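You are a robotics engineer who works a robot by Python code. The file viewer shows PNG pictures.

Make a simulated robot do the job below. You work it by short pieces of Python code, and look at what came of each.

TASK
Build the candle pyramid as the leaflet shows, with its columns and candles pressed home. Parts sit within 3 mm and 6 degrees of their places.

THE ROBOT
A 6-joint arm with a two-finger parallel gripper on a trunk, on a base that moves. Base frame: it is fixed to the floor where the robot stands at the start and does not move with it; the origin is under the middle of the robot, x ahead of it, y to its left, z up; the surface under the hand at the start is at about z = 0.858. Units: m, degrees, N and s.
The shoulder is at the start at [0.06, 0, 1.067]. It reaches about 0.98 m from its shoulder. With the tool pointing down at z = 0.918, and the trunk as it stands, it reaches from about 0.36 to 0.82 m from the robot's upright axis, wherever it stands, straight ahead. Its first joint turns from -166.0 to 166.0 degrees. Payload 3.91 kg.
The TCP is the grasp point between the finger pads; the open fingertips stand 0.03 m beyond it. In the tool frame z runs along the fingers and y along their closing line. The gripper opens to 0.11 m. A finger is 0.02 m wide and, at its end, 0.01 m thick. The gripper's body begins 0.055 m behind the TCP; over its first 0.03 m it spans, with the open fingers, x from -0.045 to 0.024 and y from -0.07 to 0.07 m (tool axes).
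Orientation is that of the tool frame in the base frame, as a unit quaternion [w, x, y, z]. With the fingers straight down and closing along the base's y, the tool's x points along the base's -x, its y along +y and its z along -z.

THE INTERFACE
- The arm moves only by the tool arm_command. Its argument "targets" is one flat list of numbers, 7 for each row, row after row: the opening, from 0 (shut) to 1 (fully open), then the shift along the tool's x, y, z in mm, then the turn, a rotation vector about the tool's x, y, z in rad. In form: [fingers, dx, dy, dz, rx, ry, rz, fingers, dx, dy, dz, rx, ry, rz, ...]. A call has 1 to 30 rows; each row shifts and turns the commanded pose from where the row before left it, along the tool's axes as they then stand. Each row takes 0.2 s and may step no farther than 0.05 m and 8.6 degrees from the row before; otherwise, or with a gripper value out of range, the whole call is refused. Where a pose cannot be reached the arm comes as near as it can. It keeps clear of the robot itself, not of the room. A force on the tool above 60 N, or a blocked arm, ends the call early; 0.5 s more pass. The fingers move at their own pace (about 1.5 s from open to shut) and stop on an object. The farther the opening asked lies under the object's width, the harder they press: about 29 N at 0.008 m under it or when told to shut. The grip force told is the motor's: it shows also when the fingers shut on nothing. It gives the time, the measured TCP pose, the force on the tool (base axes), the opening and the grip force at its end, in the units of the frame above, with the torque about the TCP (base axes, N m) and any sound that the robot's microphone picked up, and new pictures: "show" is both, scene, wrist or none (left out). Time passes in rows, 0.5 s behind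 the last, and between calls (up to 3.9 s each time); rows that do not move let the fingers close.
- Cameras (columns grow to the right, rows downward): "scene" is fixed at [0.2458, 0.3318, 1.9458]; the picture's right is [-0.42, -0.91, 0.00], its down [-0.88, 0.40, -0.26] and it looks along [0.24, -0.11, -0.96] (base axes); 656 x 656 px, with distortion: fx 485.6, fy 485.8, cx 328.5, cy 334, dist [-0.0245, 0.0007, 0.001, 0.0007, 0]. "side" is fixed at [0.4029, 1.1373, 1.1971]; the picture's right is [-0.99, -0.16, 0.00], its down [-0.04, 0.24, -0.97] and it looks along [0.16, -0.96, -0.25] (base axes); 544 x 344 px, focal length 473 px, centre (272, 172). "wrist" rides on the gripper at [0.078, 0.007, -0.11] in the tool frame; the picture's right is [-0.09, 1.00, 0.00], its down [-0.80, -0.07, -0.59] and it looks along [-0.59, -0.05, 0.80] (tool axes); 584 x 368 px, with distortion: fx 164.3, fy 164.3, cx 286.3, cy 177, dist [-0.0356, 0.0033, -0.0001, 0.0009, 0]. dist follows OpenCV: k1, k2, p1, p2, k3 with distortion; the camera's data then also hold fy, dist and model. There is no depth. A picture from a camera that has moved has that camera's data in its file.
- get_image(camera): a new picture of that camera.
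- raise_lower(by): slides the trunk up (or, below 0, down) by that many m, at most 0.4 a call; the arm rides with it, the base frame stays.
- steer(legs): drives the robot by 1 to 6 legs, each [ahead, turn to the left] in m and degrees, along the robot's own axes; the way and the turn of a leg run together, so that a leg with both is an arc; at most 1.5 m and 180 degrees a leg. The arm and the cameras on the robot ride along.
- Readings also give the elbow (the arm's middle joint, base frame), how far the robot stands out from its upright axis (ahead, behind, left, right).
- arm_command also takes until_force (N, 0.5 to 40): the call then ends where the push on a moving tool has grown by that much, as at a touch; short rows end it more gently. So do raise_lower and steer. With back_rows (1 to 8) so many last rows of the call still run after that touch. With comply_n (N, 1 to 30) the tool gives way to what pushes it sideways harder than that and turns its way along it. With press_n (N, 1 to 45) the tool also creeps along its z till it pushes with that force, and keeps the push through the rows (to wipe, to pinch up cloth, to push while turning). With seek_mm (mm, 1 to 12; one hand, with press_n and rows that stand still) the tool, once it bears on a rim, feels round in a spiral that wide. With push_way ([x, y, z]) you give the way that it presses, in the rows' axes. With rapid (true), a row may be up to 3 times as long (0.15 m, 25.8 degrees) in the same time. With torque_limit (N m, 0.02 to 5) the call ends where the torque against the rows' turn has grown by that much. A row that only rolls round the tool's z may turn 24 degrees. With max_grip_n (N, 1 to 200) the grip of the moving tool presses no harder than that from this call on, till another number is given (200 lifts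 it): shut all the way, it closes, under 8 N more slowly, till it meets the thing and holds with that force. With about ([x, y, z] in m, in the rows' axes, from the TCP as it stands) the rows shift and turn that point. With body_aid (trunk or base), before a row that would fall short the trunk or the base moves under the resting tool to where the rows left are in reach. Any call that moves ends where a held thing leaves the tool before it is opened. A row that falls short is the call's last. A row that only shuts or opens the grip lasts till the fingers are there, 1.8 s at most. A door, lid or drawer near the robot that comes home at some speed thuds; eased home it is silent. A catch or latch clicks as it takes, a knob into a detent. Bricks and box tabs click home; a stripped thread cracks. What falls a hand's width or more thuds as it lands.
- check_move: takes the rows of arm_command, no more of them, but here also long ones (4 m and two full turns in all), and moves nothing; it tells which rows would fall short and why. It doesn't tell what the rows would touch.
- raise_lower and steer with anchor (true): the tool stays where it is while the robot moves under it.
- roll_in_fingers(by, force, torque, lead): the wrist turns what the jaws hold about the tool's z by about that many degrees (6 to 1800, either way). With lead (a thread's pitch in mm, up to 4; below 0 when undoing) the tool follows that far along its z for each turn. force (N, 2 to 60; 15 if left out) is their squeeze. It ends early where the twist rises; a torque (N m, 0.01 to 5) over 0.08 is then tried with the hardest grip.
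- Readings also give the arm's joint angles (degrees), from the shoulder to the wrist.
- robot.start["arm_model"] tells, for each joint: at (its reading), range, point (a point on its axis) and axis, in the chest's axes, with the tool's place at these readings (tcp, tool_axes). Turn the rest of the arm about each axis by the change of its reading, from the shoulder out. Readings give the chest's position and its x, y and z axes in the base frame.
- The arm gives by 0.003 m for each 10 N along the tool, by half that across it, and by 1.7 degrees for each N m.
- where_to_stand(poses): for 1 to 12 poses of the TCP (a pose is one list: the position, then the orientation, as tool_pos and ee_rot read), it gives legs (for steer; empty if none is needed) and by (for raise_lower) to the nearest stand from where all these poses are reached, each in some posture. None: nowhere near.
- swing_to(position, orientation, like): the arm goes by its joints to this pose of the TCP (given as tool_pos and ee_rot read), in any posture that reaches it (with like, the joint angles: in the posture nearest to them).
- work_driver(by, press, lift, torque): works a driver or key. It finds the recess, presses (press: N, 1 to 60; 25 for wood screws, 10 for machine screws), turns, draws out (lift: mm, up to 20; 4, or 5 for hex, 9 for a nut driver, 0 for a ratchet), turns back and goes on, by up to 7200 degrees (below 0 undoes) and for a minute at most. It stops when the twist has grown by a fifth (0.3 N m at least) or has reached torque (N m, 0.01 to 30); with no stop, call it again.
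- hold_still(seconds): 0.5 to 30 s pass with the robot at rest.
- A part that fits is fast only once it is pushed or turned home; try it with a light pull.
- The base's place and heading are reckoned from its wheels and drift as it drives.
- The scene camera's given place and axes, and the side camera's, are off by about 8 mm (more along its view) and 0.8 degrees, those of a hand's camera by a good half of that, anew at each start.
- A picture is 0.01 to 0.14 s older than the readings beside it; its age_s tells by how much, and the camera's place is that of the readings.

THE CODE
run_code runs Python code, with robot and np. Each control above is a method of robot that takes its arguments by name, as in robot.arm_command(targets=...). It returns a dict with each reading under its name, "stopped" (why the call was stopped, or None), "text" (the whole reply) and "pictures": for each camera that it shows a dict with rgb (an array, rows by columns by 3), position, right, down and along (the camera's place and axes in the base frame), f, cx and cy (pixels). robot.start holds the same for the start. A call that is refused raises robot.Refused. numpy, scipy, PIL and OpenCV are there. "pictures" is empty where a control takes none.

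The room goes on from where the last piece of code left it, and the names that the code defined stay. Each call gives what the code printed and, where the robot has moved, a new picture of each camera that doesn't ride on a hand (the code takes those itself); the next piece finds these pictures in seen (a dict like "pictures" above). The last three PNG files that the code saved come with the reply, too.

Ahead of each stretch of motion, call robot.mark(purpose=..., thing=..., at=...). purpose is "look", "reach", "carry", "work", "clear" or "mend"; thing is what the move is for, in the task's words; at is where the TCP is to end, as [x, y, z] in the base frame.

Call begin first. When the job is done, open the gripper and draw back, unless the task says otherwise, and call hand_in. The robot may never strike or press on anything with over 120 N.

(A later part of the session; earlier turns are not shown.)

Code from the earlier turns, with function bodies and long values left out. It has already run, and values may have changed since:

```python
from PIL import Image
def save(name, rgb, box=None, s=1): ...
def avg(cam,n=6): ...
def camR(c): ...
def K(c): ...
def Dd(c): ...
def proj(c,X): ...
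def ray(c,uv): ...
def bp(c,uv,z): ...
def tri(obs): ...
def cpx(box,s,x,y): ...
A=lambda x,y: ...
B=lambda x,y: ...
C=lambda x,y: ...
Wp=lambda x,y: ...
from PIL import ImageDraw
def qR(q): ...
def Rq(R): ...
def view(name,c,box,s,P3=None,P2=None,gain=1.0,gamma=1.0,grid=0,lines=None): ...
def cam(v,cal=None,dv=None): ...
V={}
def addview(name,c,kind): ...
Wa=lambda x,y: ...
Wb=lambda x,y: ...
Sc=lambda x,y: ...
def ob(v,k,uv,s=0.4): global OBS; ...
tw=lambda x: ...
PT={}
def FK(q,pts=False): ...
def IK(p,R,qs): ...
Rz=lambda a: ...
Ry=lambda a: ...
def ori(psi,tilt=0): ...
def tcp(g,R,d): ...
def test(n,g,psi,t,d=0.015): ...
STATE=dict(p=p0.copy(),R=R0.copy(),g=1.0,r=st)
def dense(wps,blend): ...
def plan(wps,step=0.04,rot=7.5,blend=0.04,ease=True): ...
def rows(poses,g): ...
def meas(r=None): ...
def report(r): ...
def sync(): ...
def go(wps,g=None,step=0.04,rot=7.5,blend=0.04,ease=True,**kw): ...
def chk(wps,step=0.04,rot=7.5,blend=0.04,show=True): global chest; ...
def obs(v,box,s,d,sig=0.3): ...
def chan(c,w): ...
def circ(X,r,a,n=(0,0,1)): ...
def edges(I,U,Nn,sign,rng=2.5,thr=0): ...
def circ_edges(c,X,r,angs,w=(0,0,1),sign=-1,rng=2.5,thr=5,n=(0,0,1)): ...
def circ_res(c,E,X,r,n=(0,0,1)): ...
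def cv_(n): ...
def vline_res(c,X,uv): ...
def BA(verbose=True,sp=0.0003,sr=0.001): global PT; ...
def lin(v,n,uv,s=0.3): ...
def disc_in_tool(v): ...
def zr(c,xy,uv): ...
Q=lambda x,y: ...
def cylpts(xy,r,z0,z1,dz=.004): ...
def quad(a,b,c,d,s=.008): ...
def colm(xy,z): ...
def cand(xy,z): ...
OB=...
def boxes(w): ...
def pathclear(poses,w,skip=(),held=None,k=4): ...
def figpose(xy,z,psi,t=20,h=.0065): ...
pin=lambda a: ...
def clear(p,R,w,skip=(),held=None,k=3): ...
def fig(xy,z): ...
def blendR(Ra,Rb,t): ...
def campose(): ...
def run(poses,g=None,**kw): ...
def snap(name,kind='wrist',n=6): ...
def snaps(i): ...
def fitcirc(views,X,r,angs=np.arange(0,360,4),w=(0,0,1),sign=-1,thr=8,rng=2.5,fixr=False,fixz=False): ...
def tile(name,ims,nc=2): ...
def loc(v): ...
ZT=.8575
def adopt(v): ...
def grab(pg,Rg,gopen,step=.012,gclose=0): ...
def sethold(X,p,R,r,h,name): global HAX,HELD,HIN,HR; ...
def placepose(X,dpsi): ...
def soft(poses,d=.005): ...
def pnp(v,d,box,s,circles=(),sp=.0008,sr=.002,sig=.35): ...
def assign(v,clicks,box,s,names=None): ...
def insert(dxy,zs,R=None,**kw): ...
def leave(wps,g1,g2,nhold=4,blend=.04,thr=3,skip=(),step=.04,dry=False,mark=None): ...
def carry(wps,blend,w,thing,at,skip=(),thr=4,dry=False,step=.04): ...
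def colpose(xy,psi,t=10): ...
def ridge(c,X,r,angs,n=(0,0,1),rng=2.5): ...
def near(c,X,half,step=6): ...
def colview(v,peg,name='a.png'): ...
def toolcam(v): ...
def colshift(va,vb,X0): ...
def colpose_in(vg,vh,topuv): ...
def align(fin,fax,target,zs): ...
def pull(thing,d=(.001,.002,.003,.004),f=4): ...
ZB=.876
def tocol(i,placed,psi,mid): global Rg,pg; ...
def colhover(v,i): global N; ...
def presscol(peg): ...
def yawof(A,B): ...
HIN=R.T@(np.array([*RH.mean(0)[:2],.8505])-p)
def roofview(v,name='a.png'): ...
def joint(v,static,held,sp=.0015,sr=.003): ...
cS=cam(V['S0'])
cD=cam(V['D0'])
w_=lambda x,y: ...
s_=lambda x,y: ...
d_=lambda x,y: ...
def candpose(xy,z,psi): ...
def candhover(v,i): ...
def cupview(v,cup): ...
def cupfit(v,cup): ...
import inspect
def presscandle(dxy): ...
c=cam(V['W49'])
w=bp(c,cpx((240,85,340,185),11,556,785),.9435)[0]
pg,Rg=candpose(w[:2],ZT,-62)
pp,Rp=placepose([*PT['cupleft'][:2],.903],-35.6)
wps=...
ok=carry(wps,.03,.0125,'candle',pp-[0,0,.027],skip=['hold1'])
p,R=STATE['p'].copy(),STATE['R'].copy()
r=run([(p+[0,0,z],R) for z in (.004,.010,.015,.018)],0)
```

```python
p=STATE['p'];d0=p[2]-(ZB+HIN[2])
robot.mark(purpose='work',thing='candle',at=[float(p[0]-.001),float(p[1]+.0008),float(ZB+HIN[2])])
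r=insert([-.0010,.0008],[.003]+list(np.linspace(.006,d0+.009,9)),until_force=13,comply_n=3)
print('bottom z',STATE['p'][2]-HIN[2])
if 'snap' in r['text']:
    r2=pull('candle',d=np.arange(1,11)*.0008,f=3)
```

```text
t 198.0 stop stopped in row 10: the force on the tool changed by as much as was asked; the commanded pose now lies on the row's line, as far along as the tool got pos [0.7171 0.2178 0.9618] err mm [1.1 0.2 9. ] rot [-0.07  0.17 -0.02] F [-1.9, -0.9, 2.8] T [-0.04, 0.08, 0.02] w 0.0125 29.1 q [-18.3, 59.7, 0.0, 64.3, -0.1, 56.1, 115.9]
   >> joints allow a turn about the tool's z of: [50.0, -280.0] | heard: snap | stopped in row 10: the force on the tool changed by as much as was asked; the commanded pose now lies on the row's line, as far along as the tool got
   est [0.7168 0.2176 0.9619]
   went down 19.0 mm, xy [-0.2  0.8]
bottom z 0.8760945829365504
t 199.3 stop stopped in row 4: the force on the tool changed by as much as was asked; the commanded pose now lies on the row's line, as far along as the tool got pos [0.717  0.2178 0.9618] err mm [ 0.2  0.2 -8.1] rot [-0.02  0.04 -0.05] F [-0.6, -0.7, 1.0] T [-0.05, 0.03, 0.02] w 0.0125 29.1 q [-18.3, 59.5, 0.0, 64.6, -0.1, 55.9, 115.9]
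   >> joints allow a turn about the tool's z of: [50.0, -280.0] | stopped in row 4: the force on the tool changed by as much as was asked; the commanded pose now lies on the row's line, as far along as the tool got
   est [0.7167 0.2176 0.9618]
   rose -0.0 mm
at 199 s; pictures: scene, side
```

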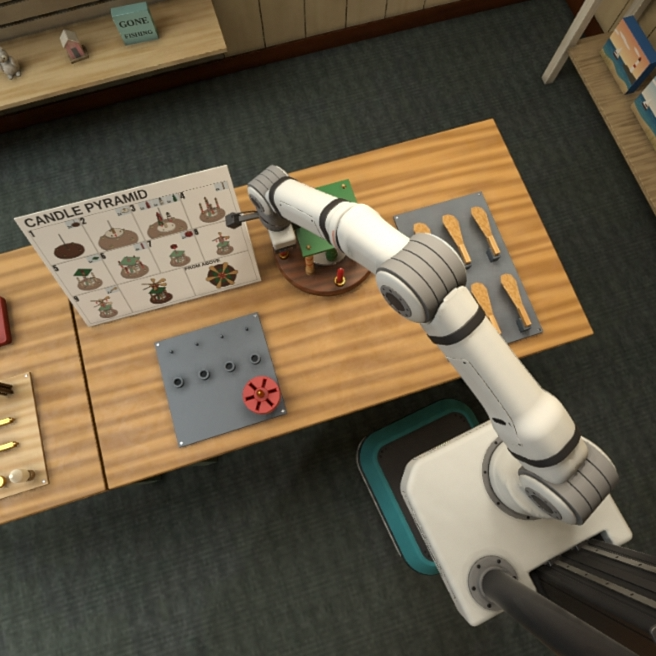

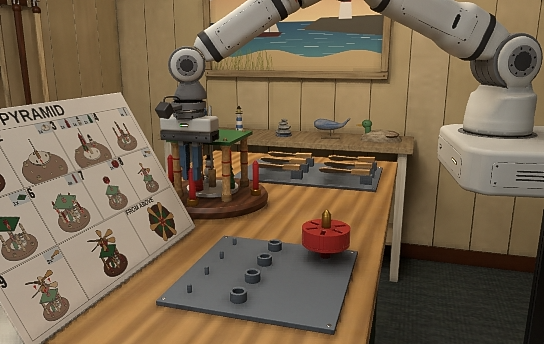

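```python
OB['cand_left']=cand(PT['cupleft'][:2],ZB)
snaps(53)
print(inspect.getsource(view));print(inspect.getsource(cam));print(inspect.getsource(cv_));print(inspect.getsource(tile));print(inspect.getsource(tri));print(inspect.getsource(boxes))
print(sorted(V.keys()))
for k in V:
    if k.startswith('W'): print(k,np.round(V[k]['p'],3),round(float(np.degrees(np.arctan2(-V[k]['R'][1,0],-V[k]['R'][0,0]))),0),round(float(np.degrees(np.arccos(-V[k]['R'][2,2]))),0))
Image.fromarray(V['W53']['rgb']).resize((584*3,368*3),Image.BICUBIC).save('a.png')
```

```text
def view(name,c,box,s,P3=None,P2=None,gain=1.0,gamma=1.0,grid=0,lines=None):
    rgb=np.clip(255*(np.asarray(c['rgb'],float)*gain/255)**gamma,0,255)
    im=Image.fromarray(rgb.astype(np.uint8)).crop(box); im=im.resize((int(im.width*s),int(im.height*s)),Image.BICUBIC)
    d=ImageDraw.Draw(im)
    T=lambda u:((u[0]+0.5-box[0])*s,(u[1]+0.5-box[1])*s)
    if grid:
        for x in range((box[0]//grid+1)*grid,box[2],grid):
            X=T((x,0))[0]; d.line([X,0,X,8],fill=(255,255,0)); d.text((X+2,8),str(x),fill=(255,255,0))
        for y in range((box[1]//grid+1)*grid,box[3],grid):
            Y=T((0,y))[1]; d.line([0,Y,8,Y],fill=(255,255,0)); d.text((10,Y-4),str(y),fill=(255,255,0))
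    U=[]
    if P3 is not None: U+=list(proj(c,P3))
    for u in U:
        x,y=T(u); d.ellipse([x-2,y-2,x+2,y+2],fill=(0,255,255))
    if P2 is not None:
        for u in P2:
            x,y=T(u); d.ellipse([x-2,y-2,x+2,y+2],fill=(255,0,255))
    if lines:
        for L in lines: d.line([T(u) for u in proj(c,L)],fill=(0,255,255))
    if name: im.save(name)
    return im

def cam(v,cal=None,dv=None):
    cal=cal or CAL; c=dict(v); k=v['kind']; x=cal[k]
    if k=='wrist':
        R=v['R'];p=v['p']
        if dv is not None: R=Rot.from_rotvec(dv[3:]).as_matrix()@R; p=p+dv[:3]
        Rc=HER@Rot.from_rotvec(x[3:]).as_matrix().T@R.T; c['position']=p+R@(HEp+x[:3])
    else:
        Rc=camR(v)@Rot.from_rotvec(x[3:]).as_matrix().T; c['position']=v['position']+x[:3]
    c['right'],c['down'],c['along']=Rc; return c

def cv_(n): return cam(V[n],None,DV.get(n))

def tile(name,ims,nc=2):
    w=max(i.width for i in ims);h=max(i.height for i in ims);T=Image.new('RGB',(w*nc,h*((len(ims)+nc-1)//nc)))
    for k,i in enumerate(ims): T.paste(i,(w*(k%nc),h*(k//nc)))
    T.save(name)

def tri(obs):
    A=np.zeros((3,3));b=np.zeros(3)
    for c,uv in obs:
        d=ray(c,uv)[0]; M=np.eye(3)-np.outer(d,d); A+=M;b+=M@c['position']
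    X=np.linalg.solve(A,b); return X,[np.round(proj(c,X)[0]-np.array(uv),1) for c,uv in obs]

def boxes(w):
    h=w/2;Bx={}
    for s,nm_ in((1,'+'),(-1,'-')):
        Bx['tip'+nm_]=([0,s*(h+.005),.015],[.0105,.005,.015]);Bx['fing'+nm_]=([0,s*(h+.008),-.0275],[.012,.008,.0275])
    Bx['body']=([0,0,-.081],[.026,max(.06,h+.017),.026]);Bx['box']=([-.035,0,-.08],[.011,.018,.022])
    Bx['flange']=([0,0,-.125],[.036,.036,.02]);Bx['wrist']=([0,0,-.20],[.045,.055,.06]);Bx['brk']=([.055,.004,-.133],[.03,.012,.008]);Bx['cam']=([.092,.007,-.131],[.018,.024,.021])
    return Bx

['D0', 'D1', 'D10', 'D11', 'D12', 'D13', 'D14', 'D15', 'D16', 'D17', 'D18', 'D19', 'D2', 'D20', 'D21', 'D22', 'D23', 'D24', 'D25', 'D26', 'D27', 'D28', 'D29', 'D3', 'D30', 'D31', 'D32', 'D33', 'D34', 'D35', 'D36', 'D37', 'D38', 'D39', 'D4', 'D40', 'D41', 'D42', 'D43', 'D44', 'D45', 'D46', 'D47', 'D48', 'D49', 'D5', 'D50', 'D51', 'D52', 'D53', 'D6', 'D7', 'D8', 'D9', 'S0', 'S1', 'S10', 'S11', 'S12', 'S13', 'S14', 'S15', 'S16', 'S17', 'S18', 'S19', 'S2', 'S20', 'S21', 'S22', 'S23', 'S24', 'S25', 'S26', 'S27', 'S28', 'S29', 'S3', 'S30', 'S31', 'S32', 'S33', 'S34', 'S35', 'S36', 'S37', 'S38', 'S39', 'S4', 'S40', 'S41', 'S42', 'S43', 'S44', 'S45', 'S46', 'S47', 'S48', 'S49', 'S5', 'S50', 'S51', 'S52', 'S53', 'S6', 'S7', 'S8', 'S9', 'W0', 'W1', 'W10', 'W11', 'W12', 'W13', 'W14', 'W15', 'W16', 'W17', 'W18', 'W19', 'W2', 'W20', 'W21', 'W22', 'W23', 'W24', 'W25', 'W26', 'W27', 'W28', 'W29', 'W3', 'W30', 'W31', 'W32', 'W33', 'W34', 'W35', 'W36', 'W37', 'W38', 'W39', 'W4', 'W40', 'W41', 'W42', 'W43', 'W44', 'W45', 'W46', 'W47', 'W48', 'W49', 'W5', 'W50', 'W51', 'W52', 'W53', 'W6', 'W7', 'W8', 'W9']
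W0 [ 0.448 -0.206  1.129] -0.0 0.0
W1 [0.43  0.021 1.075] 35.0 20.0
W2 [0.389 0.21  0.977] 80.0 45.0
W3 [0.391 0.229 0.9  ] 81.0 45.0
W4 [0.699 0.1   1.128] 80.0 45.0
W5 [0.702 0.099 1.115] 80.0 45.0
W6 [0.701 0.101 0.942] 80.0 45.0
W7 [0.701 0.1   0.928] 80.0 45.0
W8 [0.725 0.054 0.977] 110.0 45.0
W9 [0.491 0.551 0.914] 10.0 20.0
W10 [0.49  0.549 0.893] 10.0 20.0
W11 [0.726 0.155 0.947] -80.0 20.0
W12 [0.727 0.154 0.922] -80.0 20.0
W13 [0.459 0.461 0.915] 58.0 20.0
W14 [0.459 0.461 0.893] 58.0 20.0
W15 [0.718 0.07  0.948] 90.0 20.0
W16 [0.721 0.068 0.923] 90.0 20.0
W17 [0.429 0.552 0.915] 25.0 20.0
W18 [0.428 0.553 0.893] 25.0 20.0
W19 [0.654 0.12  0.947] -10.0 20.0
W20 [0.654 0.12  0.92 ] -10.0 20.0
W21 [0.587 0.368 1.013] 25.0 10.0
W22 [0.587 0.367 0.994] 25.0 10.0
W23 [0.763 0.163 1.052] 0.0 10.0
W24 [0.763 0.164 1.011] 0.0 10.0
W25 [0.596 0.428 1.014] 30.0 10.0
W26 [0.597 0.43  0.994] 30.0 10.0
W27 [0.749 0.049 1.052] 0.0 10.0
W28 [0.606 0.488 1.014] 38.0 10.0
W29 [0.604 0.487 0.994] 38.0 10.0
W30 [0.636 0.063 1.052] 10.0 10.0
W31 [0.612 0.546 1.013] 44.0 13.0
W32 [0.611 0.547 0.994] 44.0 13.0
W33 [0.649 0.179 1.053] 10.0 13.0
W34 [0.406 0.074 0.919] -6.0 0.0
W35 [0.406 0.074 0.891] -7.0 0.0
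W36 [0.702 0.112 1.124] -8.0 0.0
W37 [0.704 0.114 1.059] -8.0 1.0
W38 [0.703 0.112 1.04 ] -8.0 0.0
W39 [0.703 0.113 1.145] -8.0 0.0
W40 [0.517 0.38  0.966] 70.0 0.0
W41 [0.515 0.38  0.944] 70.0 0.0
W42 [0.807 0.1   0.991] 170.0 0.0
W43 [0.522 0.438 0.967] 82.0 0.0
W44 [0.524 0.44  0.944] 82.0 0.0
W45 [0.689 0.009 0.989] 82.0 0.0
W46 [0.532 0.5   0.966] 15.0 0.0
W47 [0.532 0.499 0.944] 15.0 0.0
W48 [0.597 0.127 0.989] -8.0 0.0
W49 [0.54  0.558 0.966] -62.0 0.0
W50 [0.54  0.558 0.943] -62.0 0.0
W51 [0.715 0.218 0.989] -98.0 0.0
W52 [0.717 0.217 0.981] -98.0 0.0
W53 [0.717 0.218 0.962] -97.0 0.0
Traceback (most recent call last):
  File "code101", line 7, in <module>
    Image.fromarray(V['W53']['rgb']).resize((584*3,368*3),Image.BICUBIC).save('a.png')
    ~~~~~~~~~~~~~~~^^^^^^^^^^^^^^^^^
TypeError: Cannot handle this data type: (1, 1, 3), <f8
at 199 s; pictures: none, as the robot has not moved
```

```python
st=np.median(np.stack([V['S%d'%i]['rgb'] for i in range(0,54)]),0)
cM=dict(cS);cM['rgb']=st
a=view(None,cM,(80,215,260,325),7,gamma=1.0)
sd=np.median(np.stack([V['D%d'%i]['rgb'] for i in range(0,54)]),0)
cMD=dict(cD);cMD['rgb']=sd
b=view(None,cMD,(0,130,200,344),5)
a.save('a.png');b.save('b.png')
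tile('c.png',[view(None,cam(V[v]),(0,0,584,368),1.4) for v in ['W53','W51','W31','W28']],2)
```

```text
at 199 s; pictures: a.png, b.png, c.png
```

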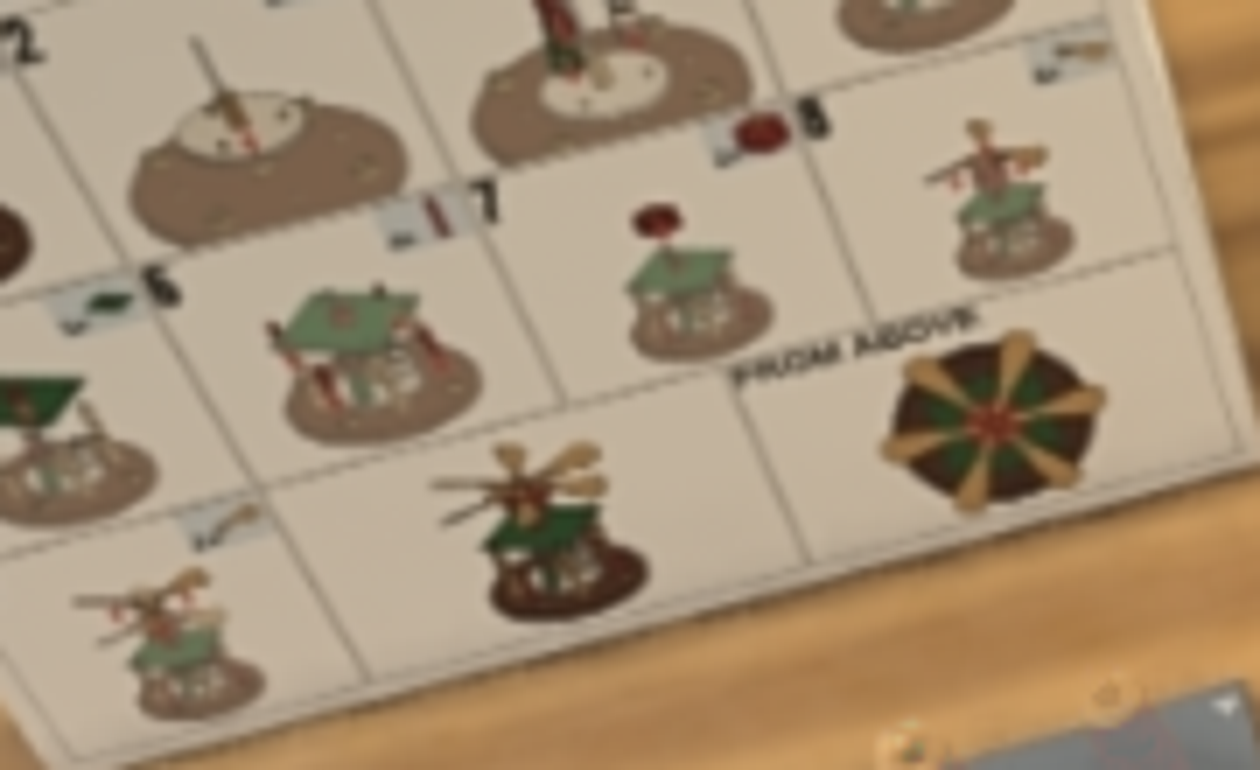

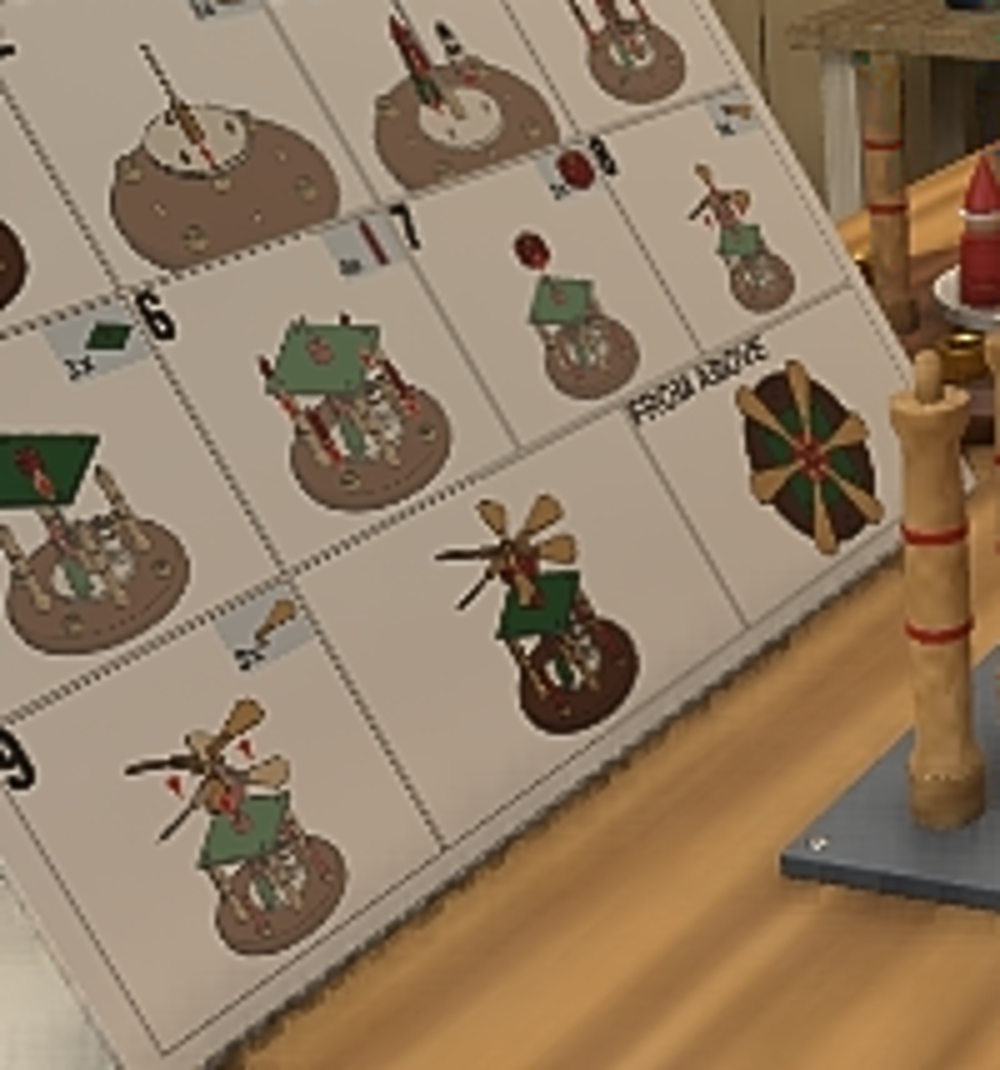

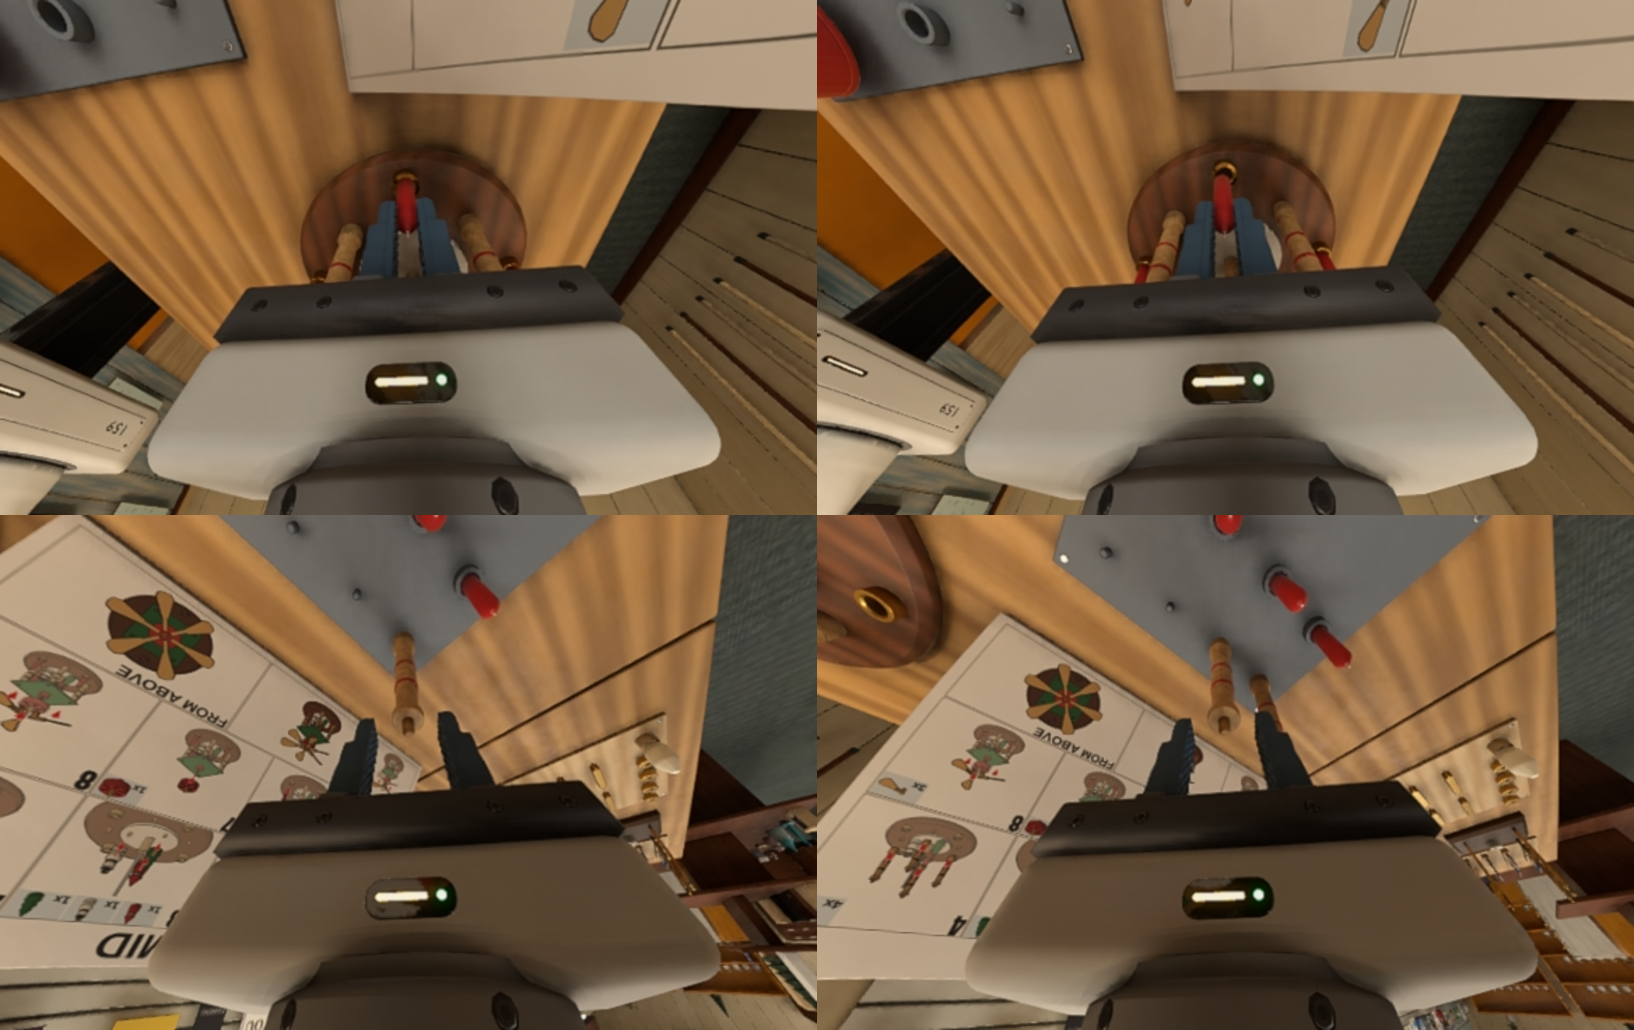

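```python
H=PT['hubtop']
ims=[]
for v in ['W2','W3','W13','W14','W21','W22','W25','W40','W41','W43','W46','W9']:
    c=cv_(v);u=proj(c,H-[0,0,.04])[0];d=np.linalg.norm(c['position']-H)
    print(v,np.round(u),round(d,3))
    hw=int(164*.065/d*1.2)
    if -20<u[0]<604 and -20<u[1]<388:
        box=(int(u[0]-hw),int(u[1]-hw),int(u[0]+hw),int(u[1]+hw));im=view(None,c,box,400/(2*hw),[H],gamma=.7);ImageDraw.Draw(im).text((5,5),v,fill=(255,255,0));ims.append(im)
tile('a.png',ims,4)
sd=np.mean(np.stack([V['D%d'%i]['rgb'] for i in (45,48,51,52,53)]),0);cMD=dict(cD);cMD['rgb']=sd
a=view(None,cMD,(290,200,365,270),11,[H],gamma=.7,grid=10)
ss=np.mean(np.stack([V['S%d'%i]['rgb'] for i in (45,48,51,52,53)]),0);cMS=dict(cS);cMS['rgb']=ss
b=view(None,cMS,(232,365,292,425),13,[H],gamma=.8,grid=10)
tile('b.png',[a,b],2)
```

```text
W2 [289. 149.] 0.327
W3 [290. 187.] 0.303
W13 [270.  65.] 0.064
W14 [267.  87.] 0.048
W21 [404. -85.] 0.195
W22 [421. -95.] 0.179
W25 [ 361. -164.] 0.19
W40 [374. 117.] 0.173
W41 [382. 124.] 0.154
W43 [380.  73.] 0.162
W46 [176. -18.] 0.163
W9 [-12.  64.] 0.153
at 199 s; pictures: a.png, b.png
```

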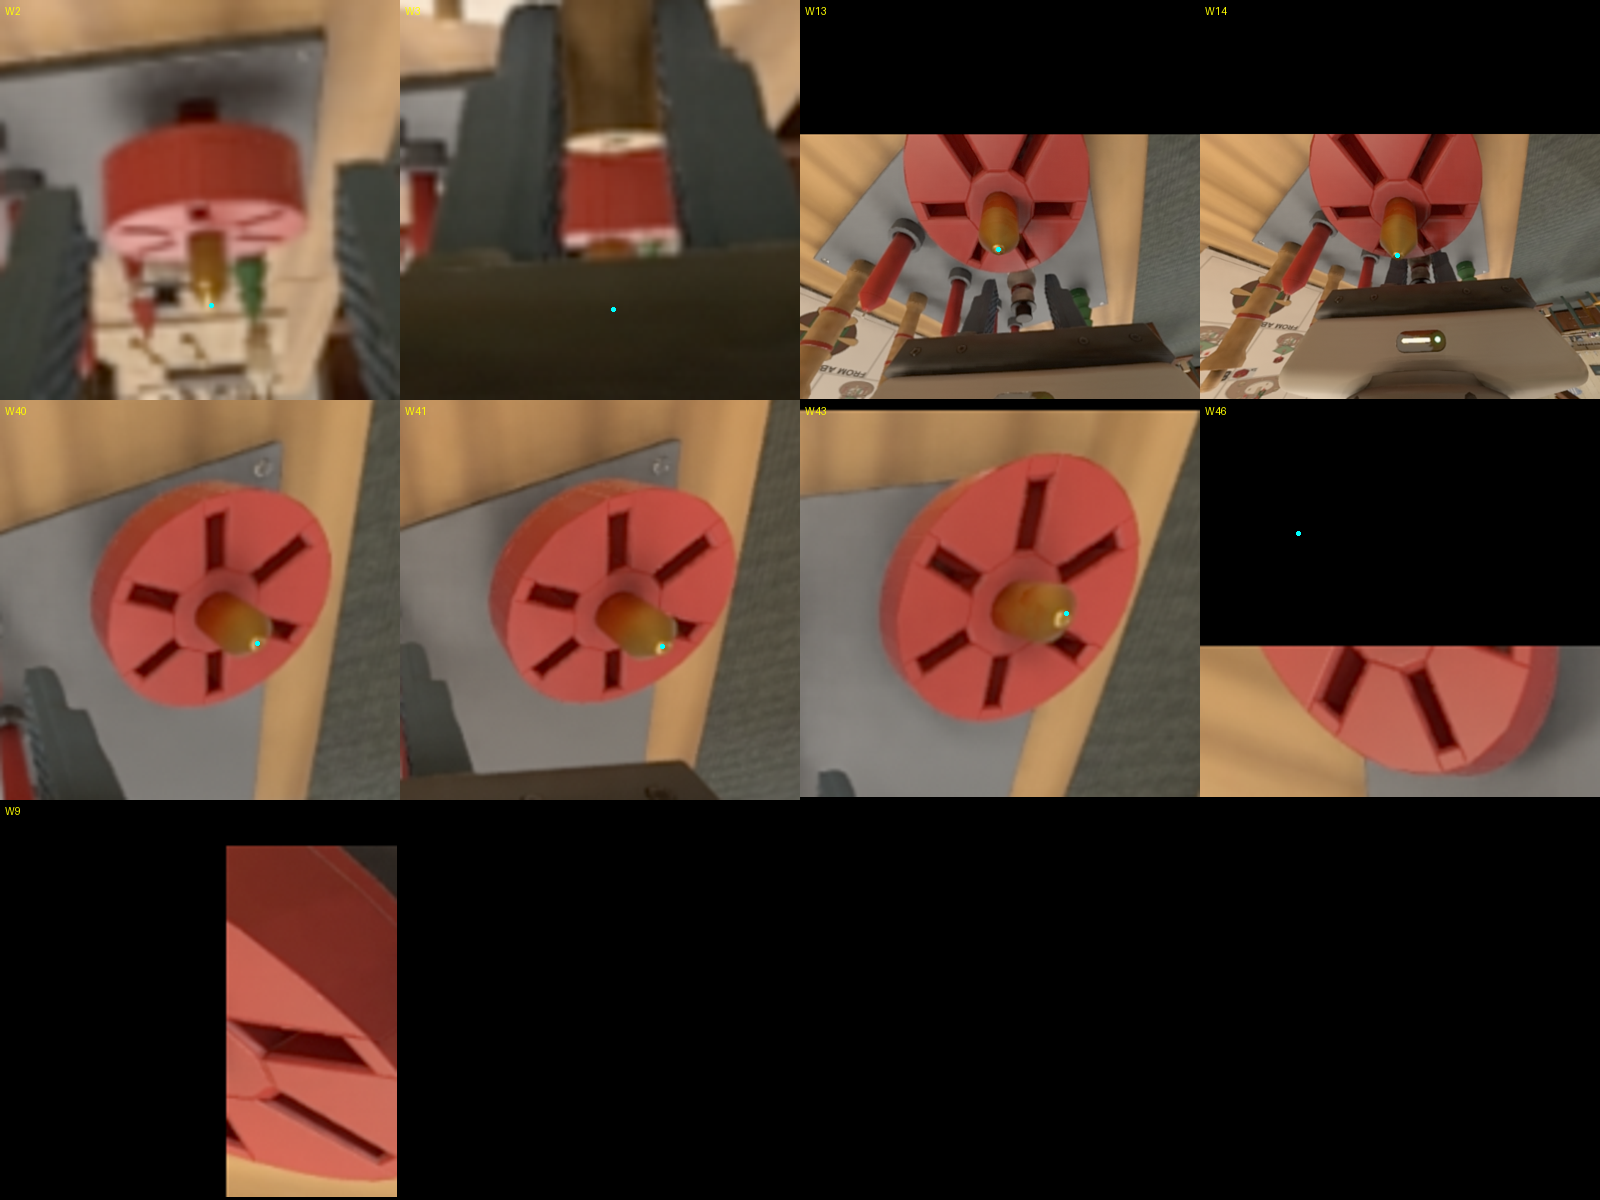

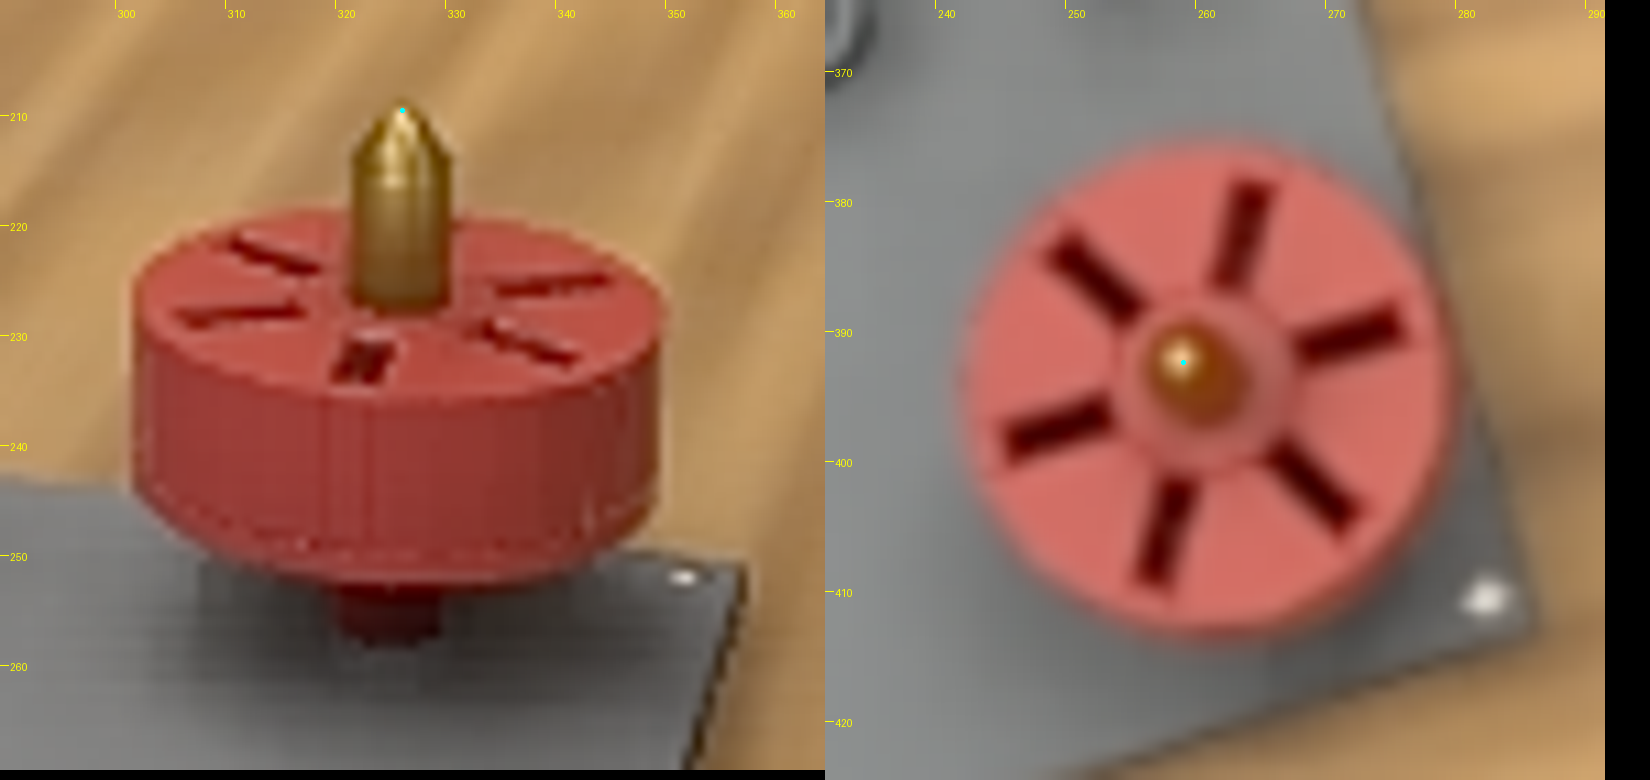

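```python
import cv2
A0=np.array([0.69,0.293,0.852]);B0=np.array([0.837,0.2675,1.115]);eu=(B0-A0)/np.linalg.norm(B0-A0);er=-np.array([np.cos(np.radians(82.4)),np.sin(np.radians(82.4)),0])
def rect(c,O,ex,ey,xs,ys,res,gamma=.8):
    X,Y=np.meshgrid(np.arange(xs[0],xs[1],res),np.arange(ys[1],ys[0],-res))
    P=O+X[...,None]*ex+Y[...,None]*ey;u=proj(c,P.reshape(-1,3)).reshape(*X.shape,2).astype(np.float32)
    im=cv2.remap(np.asarray(c['rgb'],np.float32),u[...,0],u[...,1],cv2.INTER_CUBIC)
    return Image.fromarray(np.clip(255*(np.clip(im,0,255)/255)**gamma,0,255).astype(np.uint8))
tile('a.png',[rect(c,A0,er,eu,(-.24,0),(0,.2),.0003) for c in (cv_('W31'),cv_('W32'),cv_('W28'),cv_('W29'))],2)
ims=[]
for v in ['W0','W1','W34','W35','W36','W39','W45','W30']:
    im=view(None,cv_(v),(0,0,584,230),1.4,gamma=.8);ImageDraw.Draw(im).text((5,5),v,fill=(255,255,0));ims.append(im)
tile('b.png',ims,2)
sd=np.mean(np.stack([V['D%d'%i]['rgb'] for i in (45,51,52,53)]),0);cMD=dict(cD);cMD['rgb']=sd
a=view(None,cMD,(240,135,395,200),10,gamma=.7,grid=10)
ss=np.mean(np.stack([V['S%d'%i]['rgb'] for i in (43,44,46,47,49,50)]),0);cMS=dict(cS);cMS['rgb']=ss
b=view(None,cMS,(390,185,545,365),5.5,gamma=.8,grid=10)
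T=Image.new('RGB',(1550,650+b.height));T.paste(a,(0,0));T.paste(b,(0,650));T.save('c.png')
```

```text
at 199 s; pictures: a.png, b.png, c.png
```

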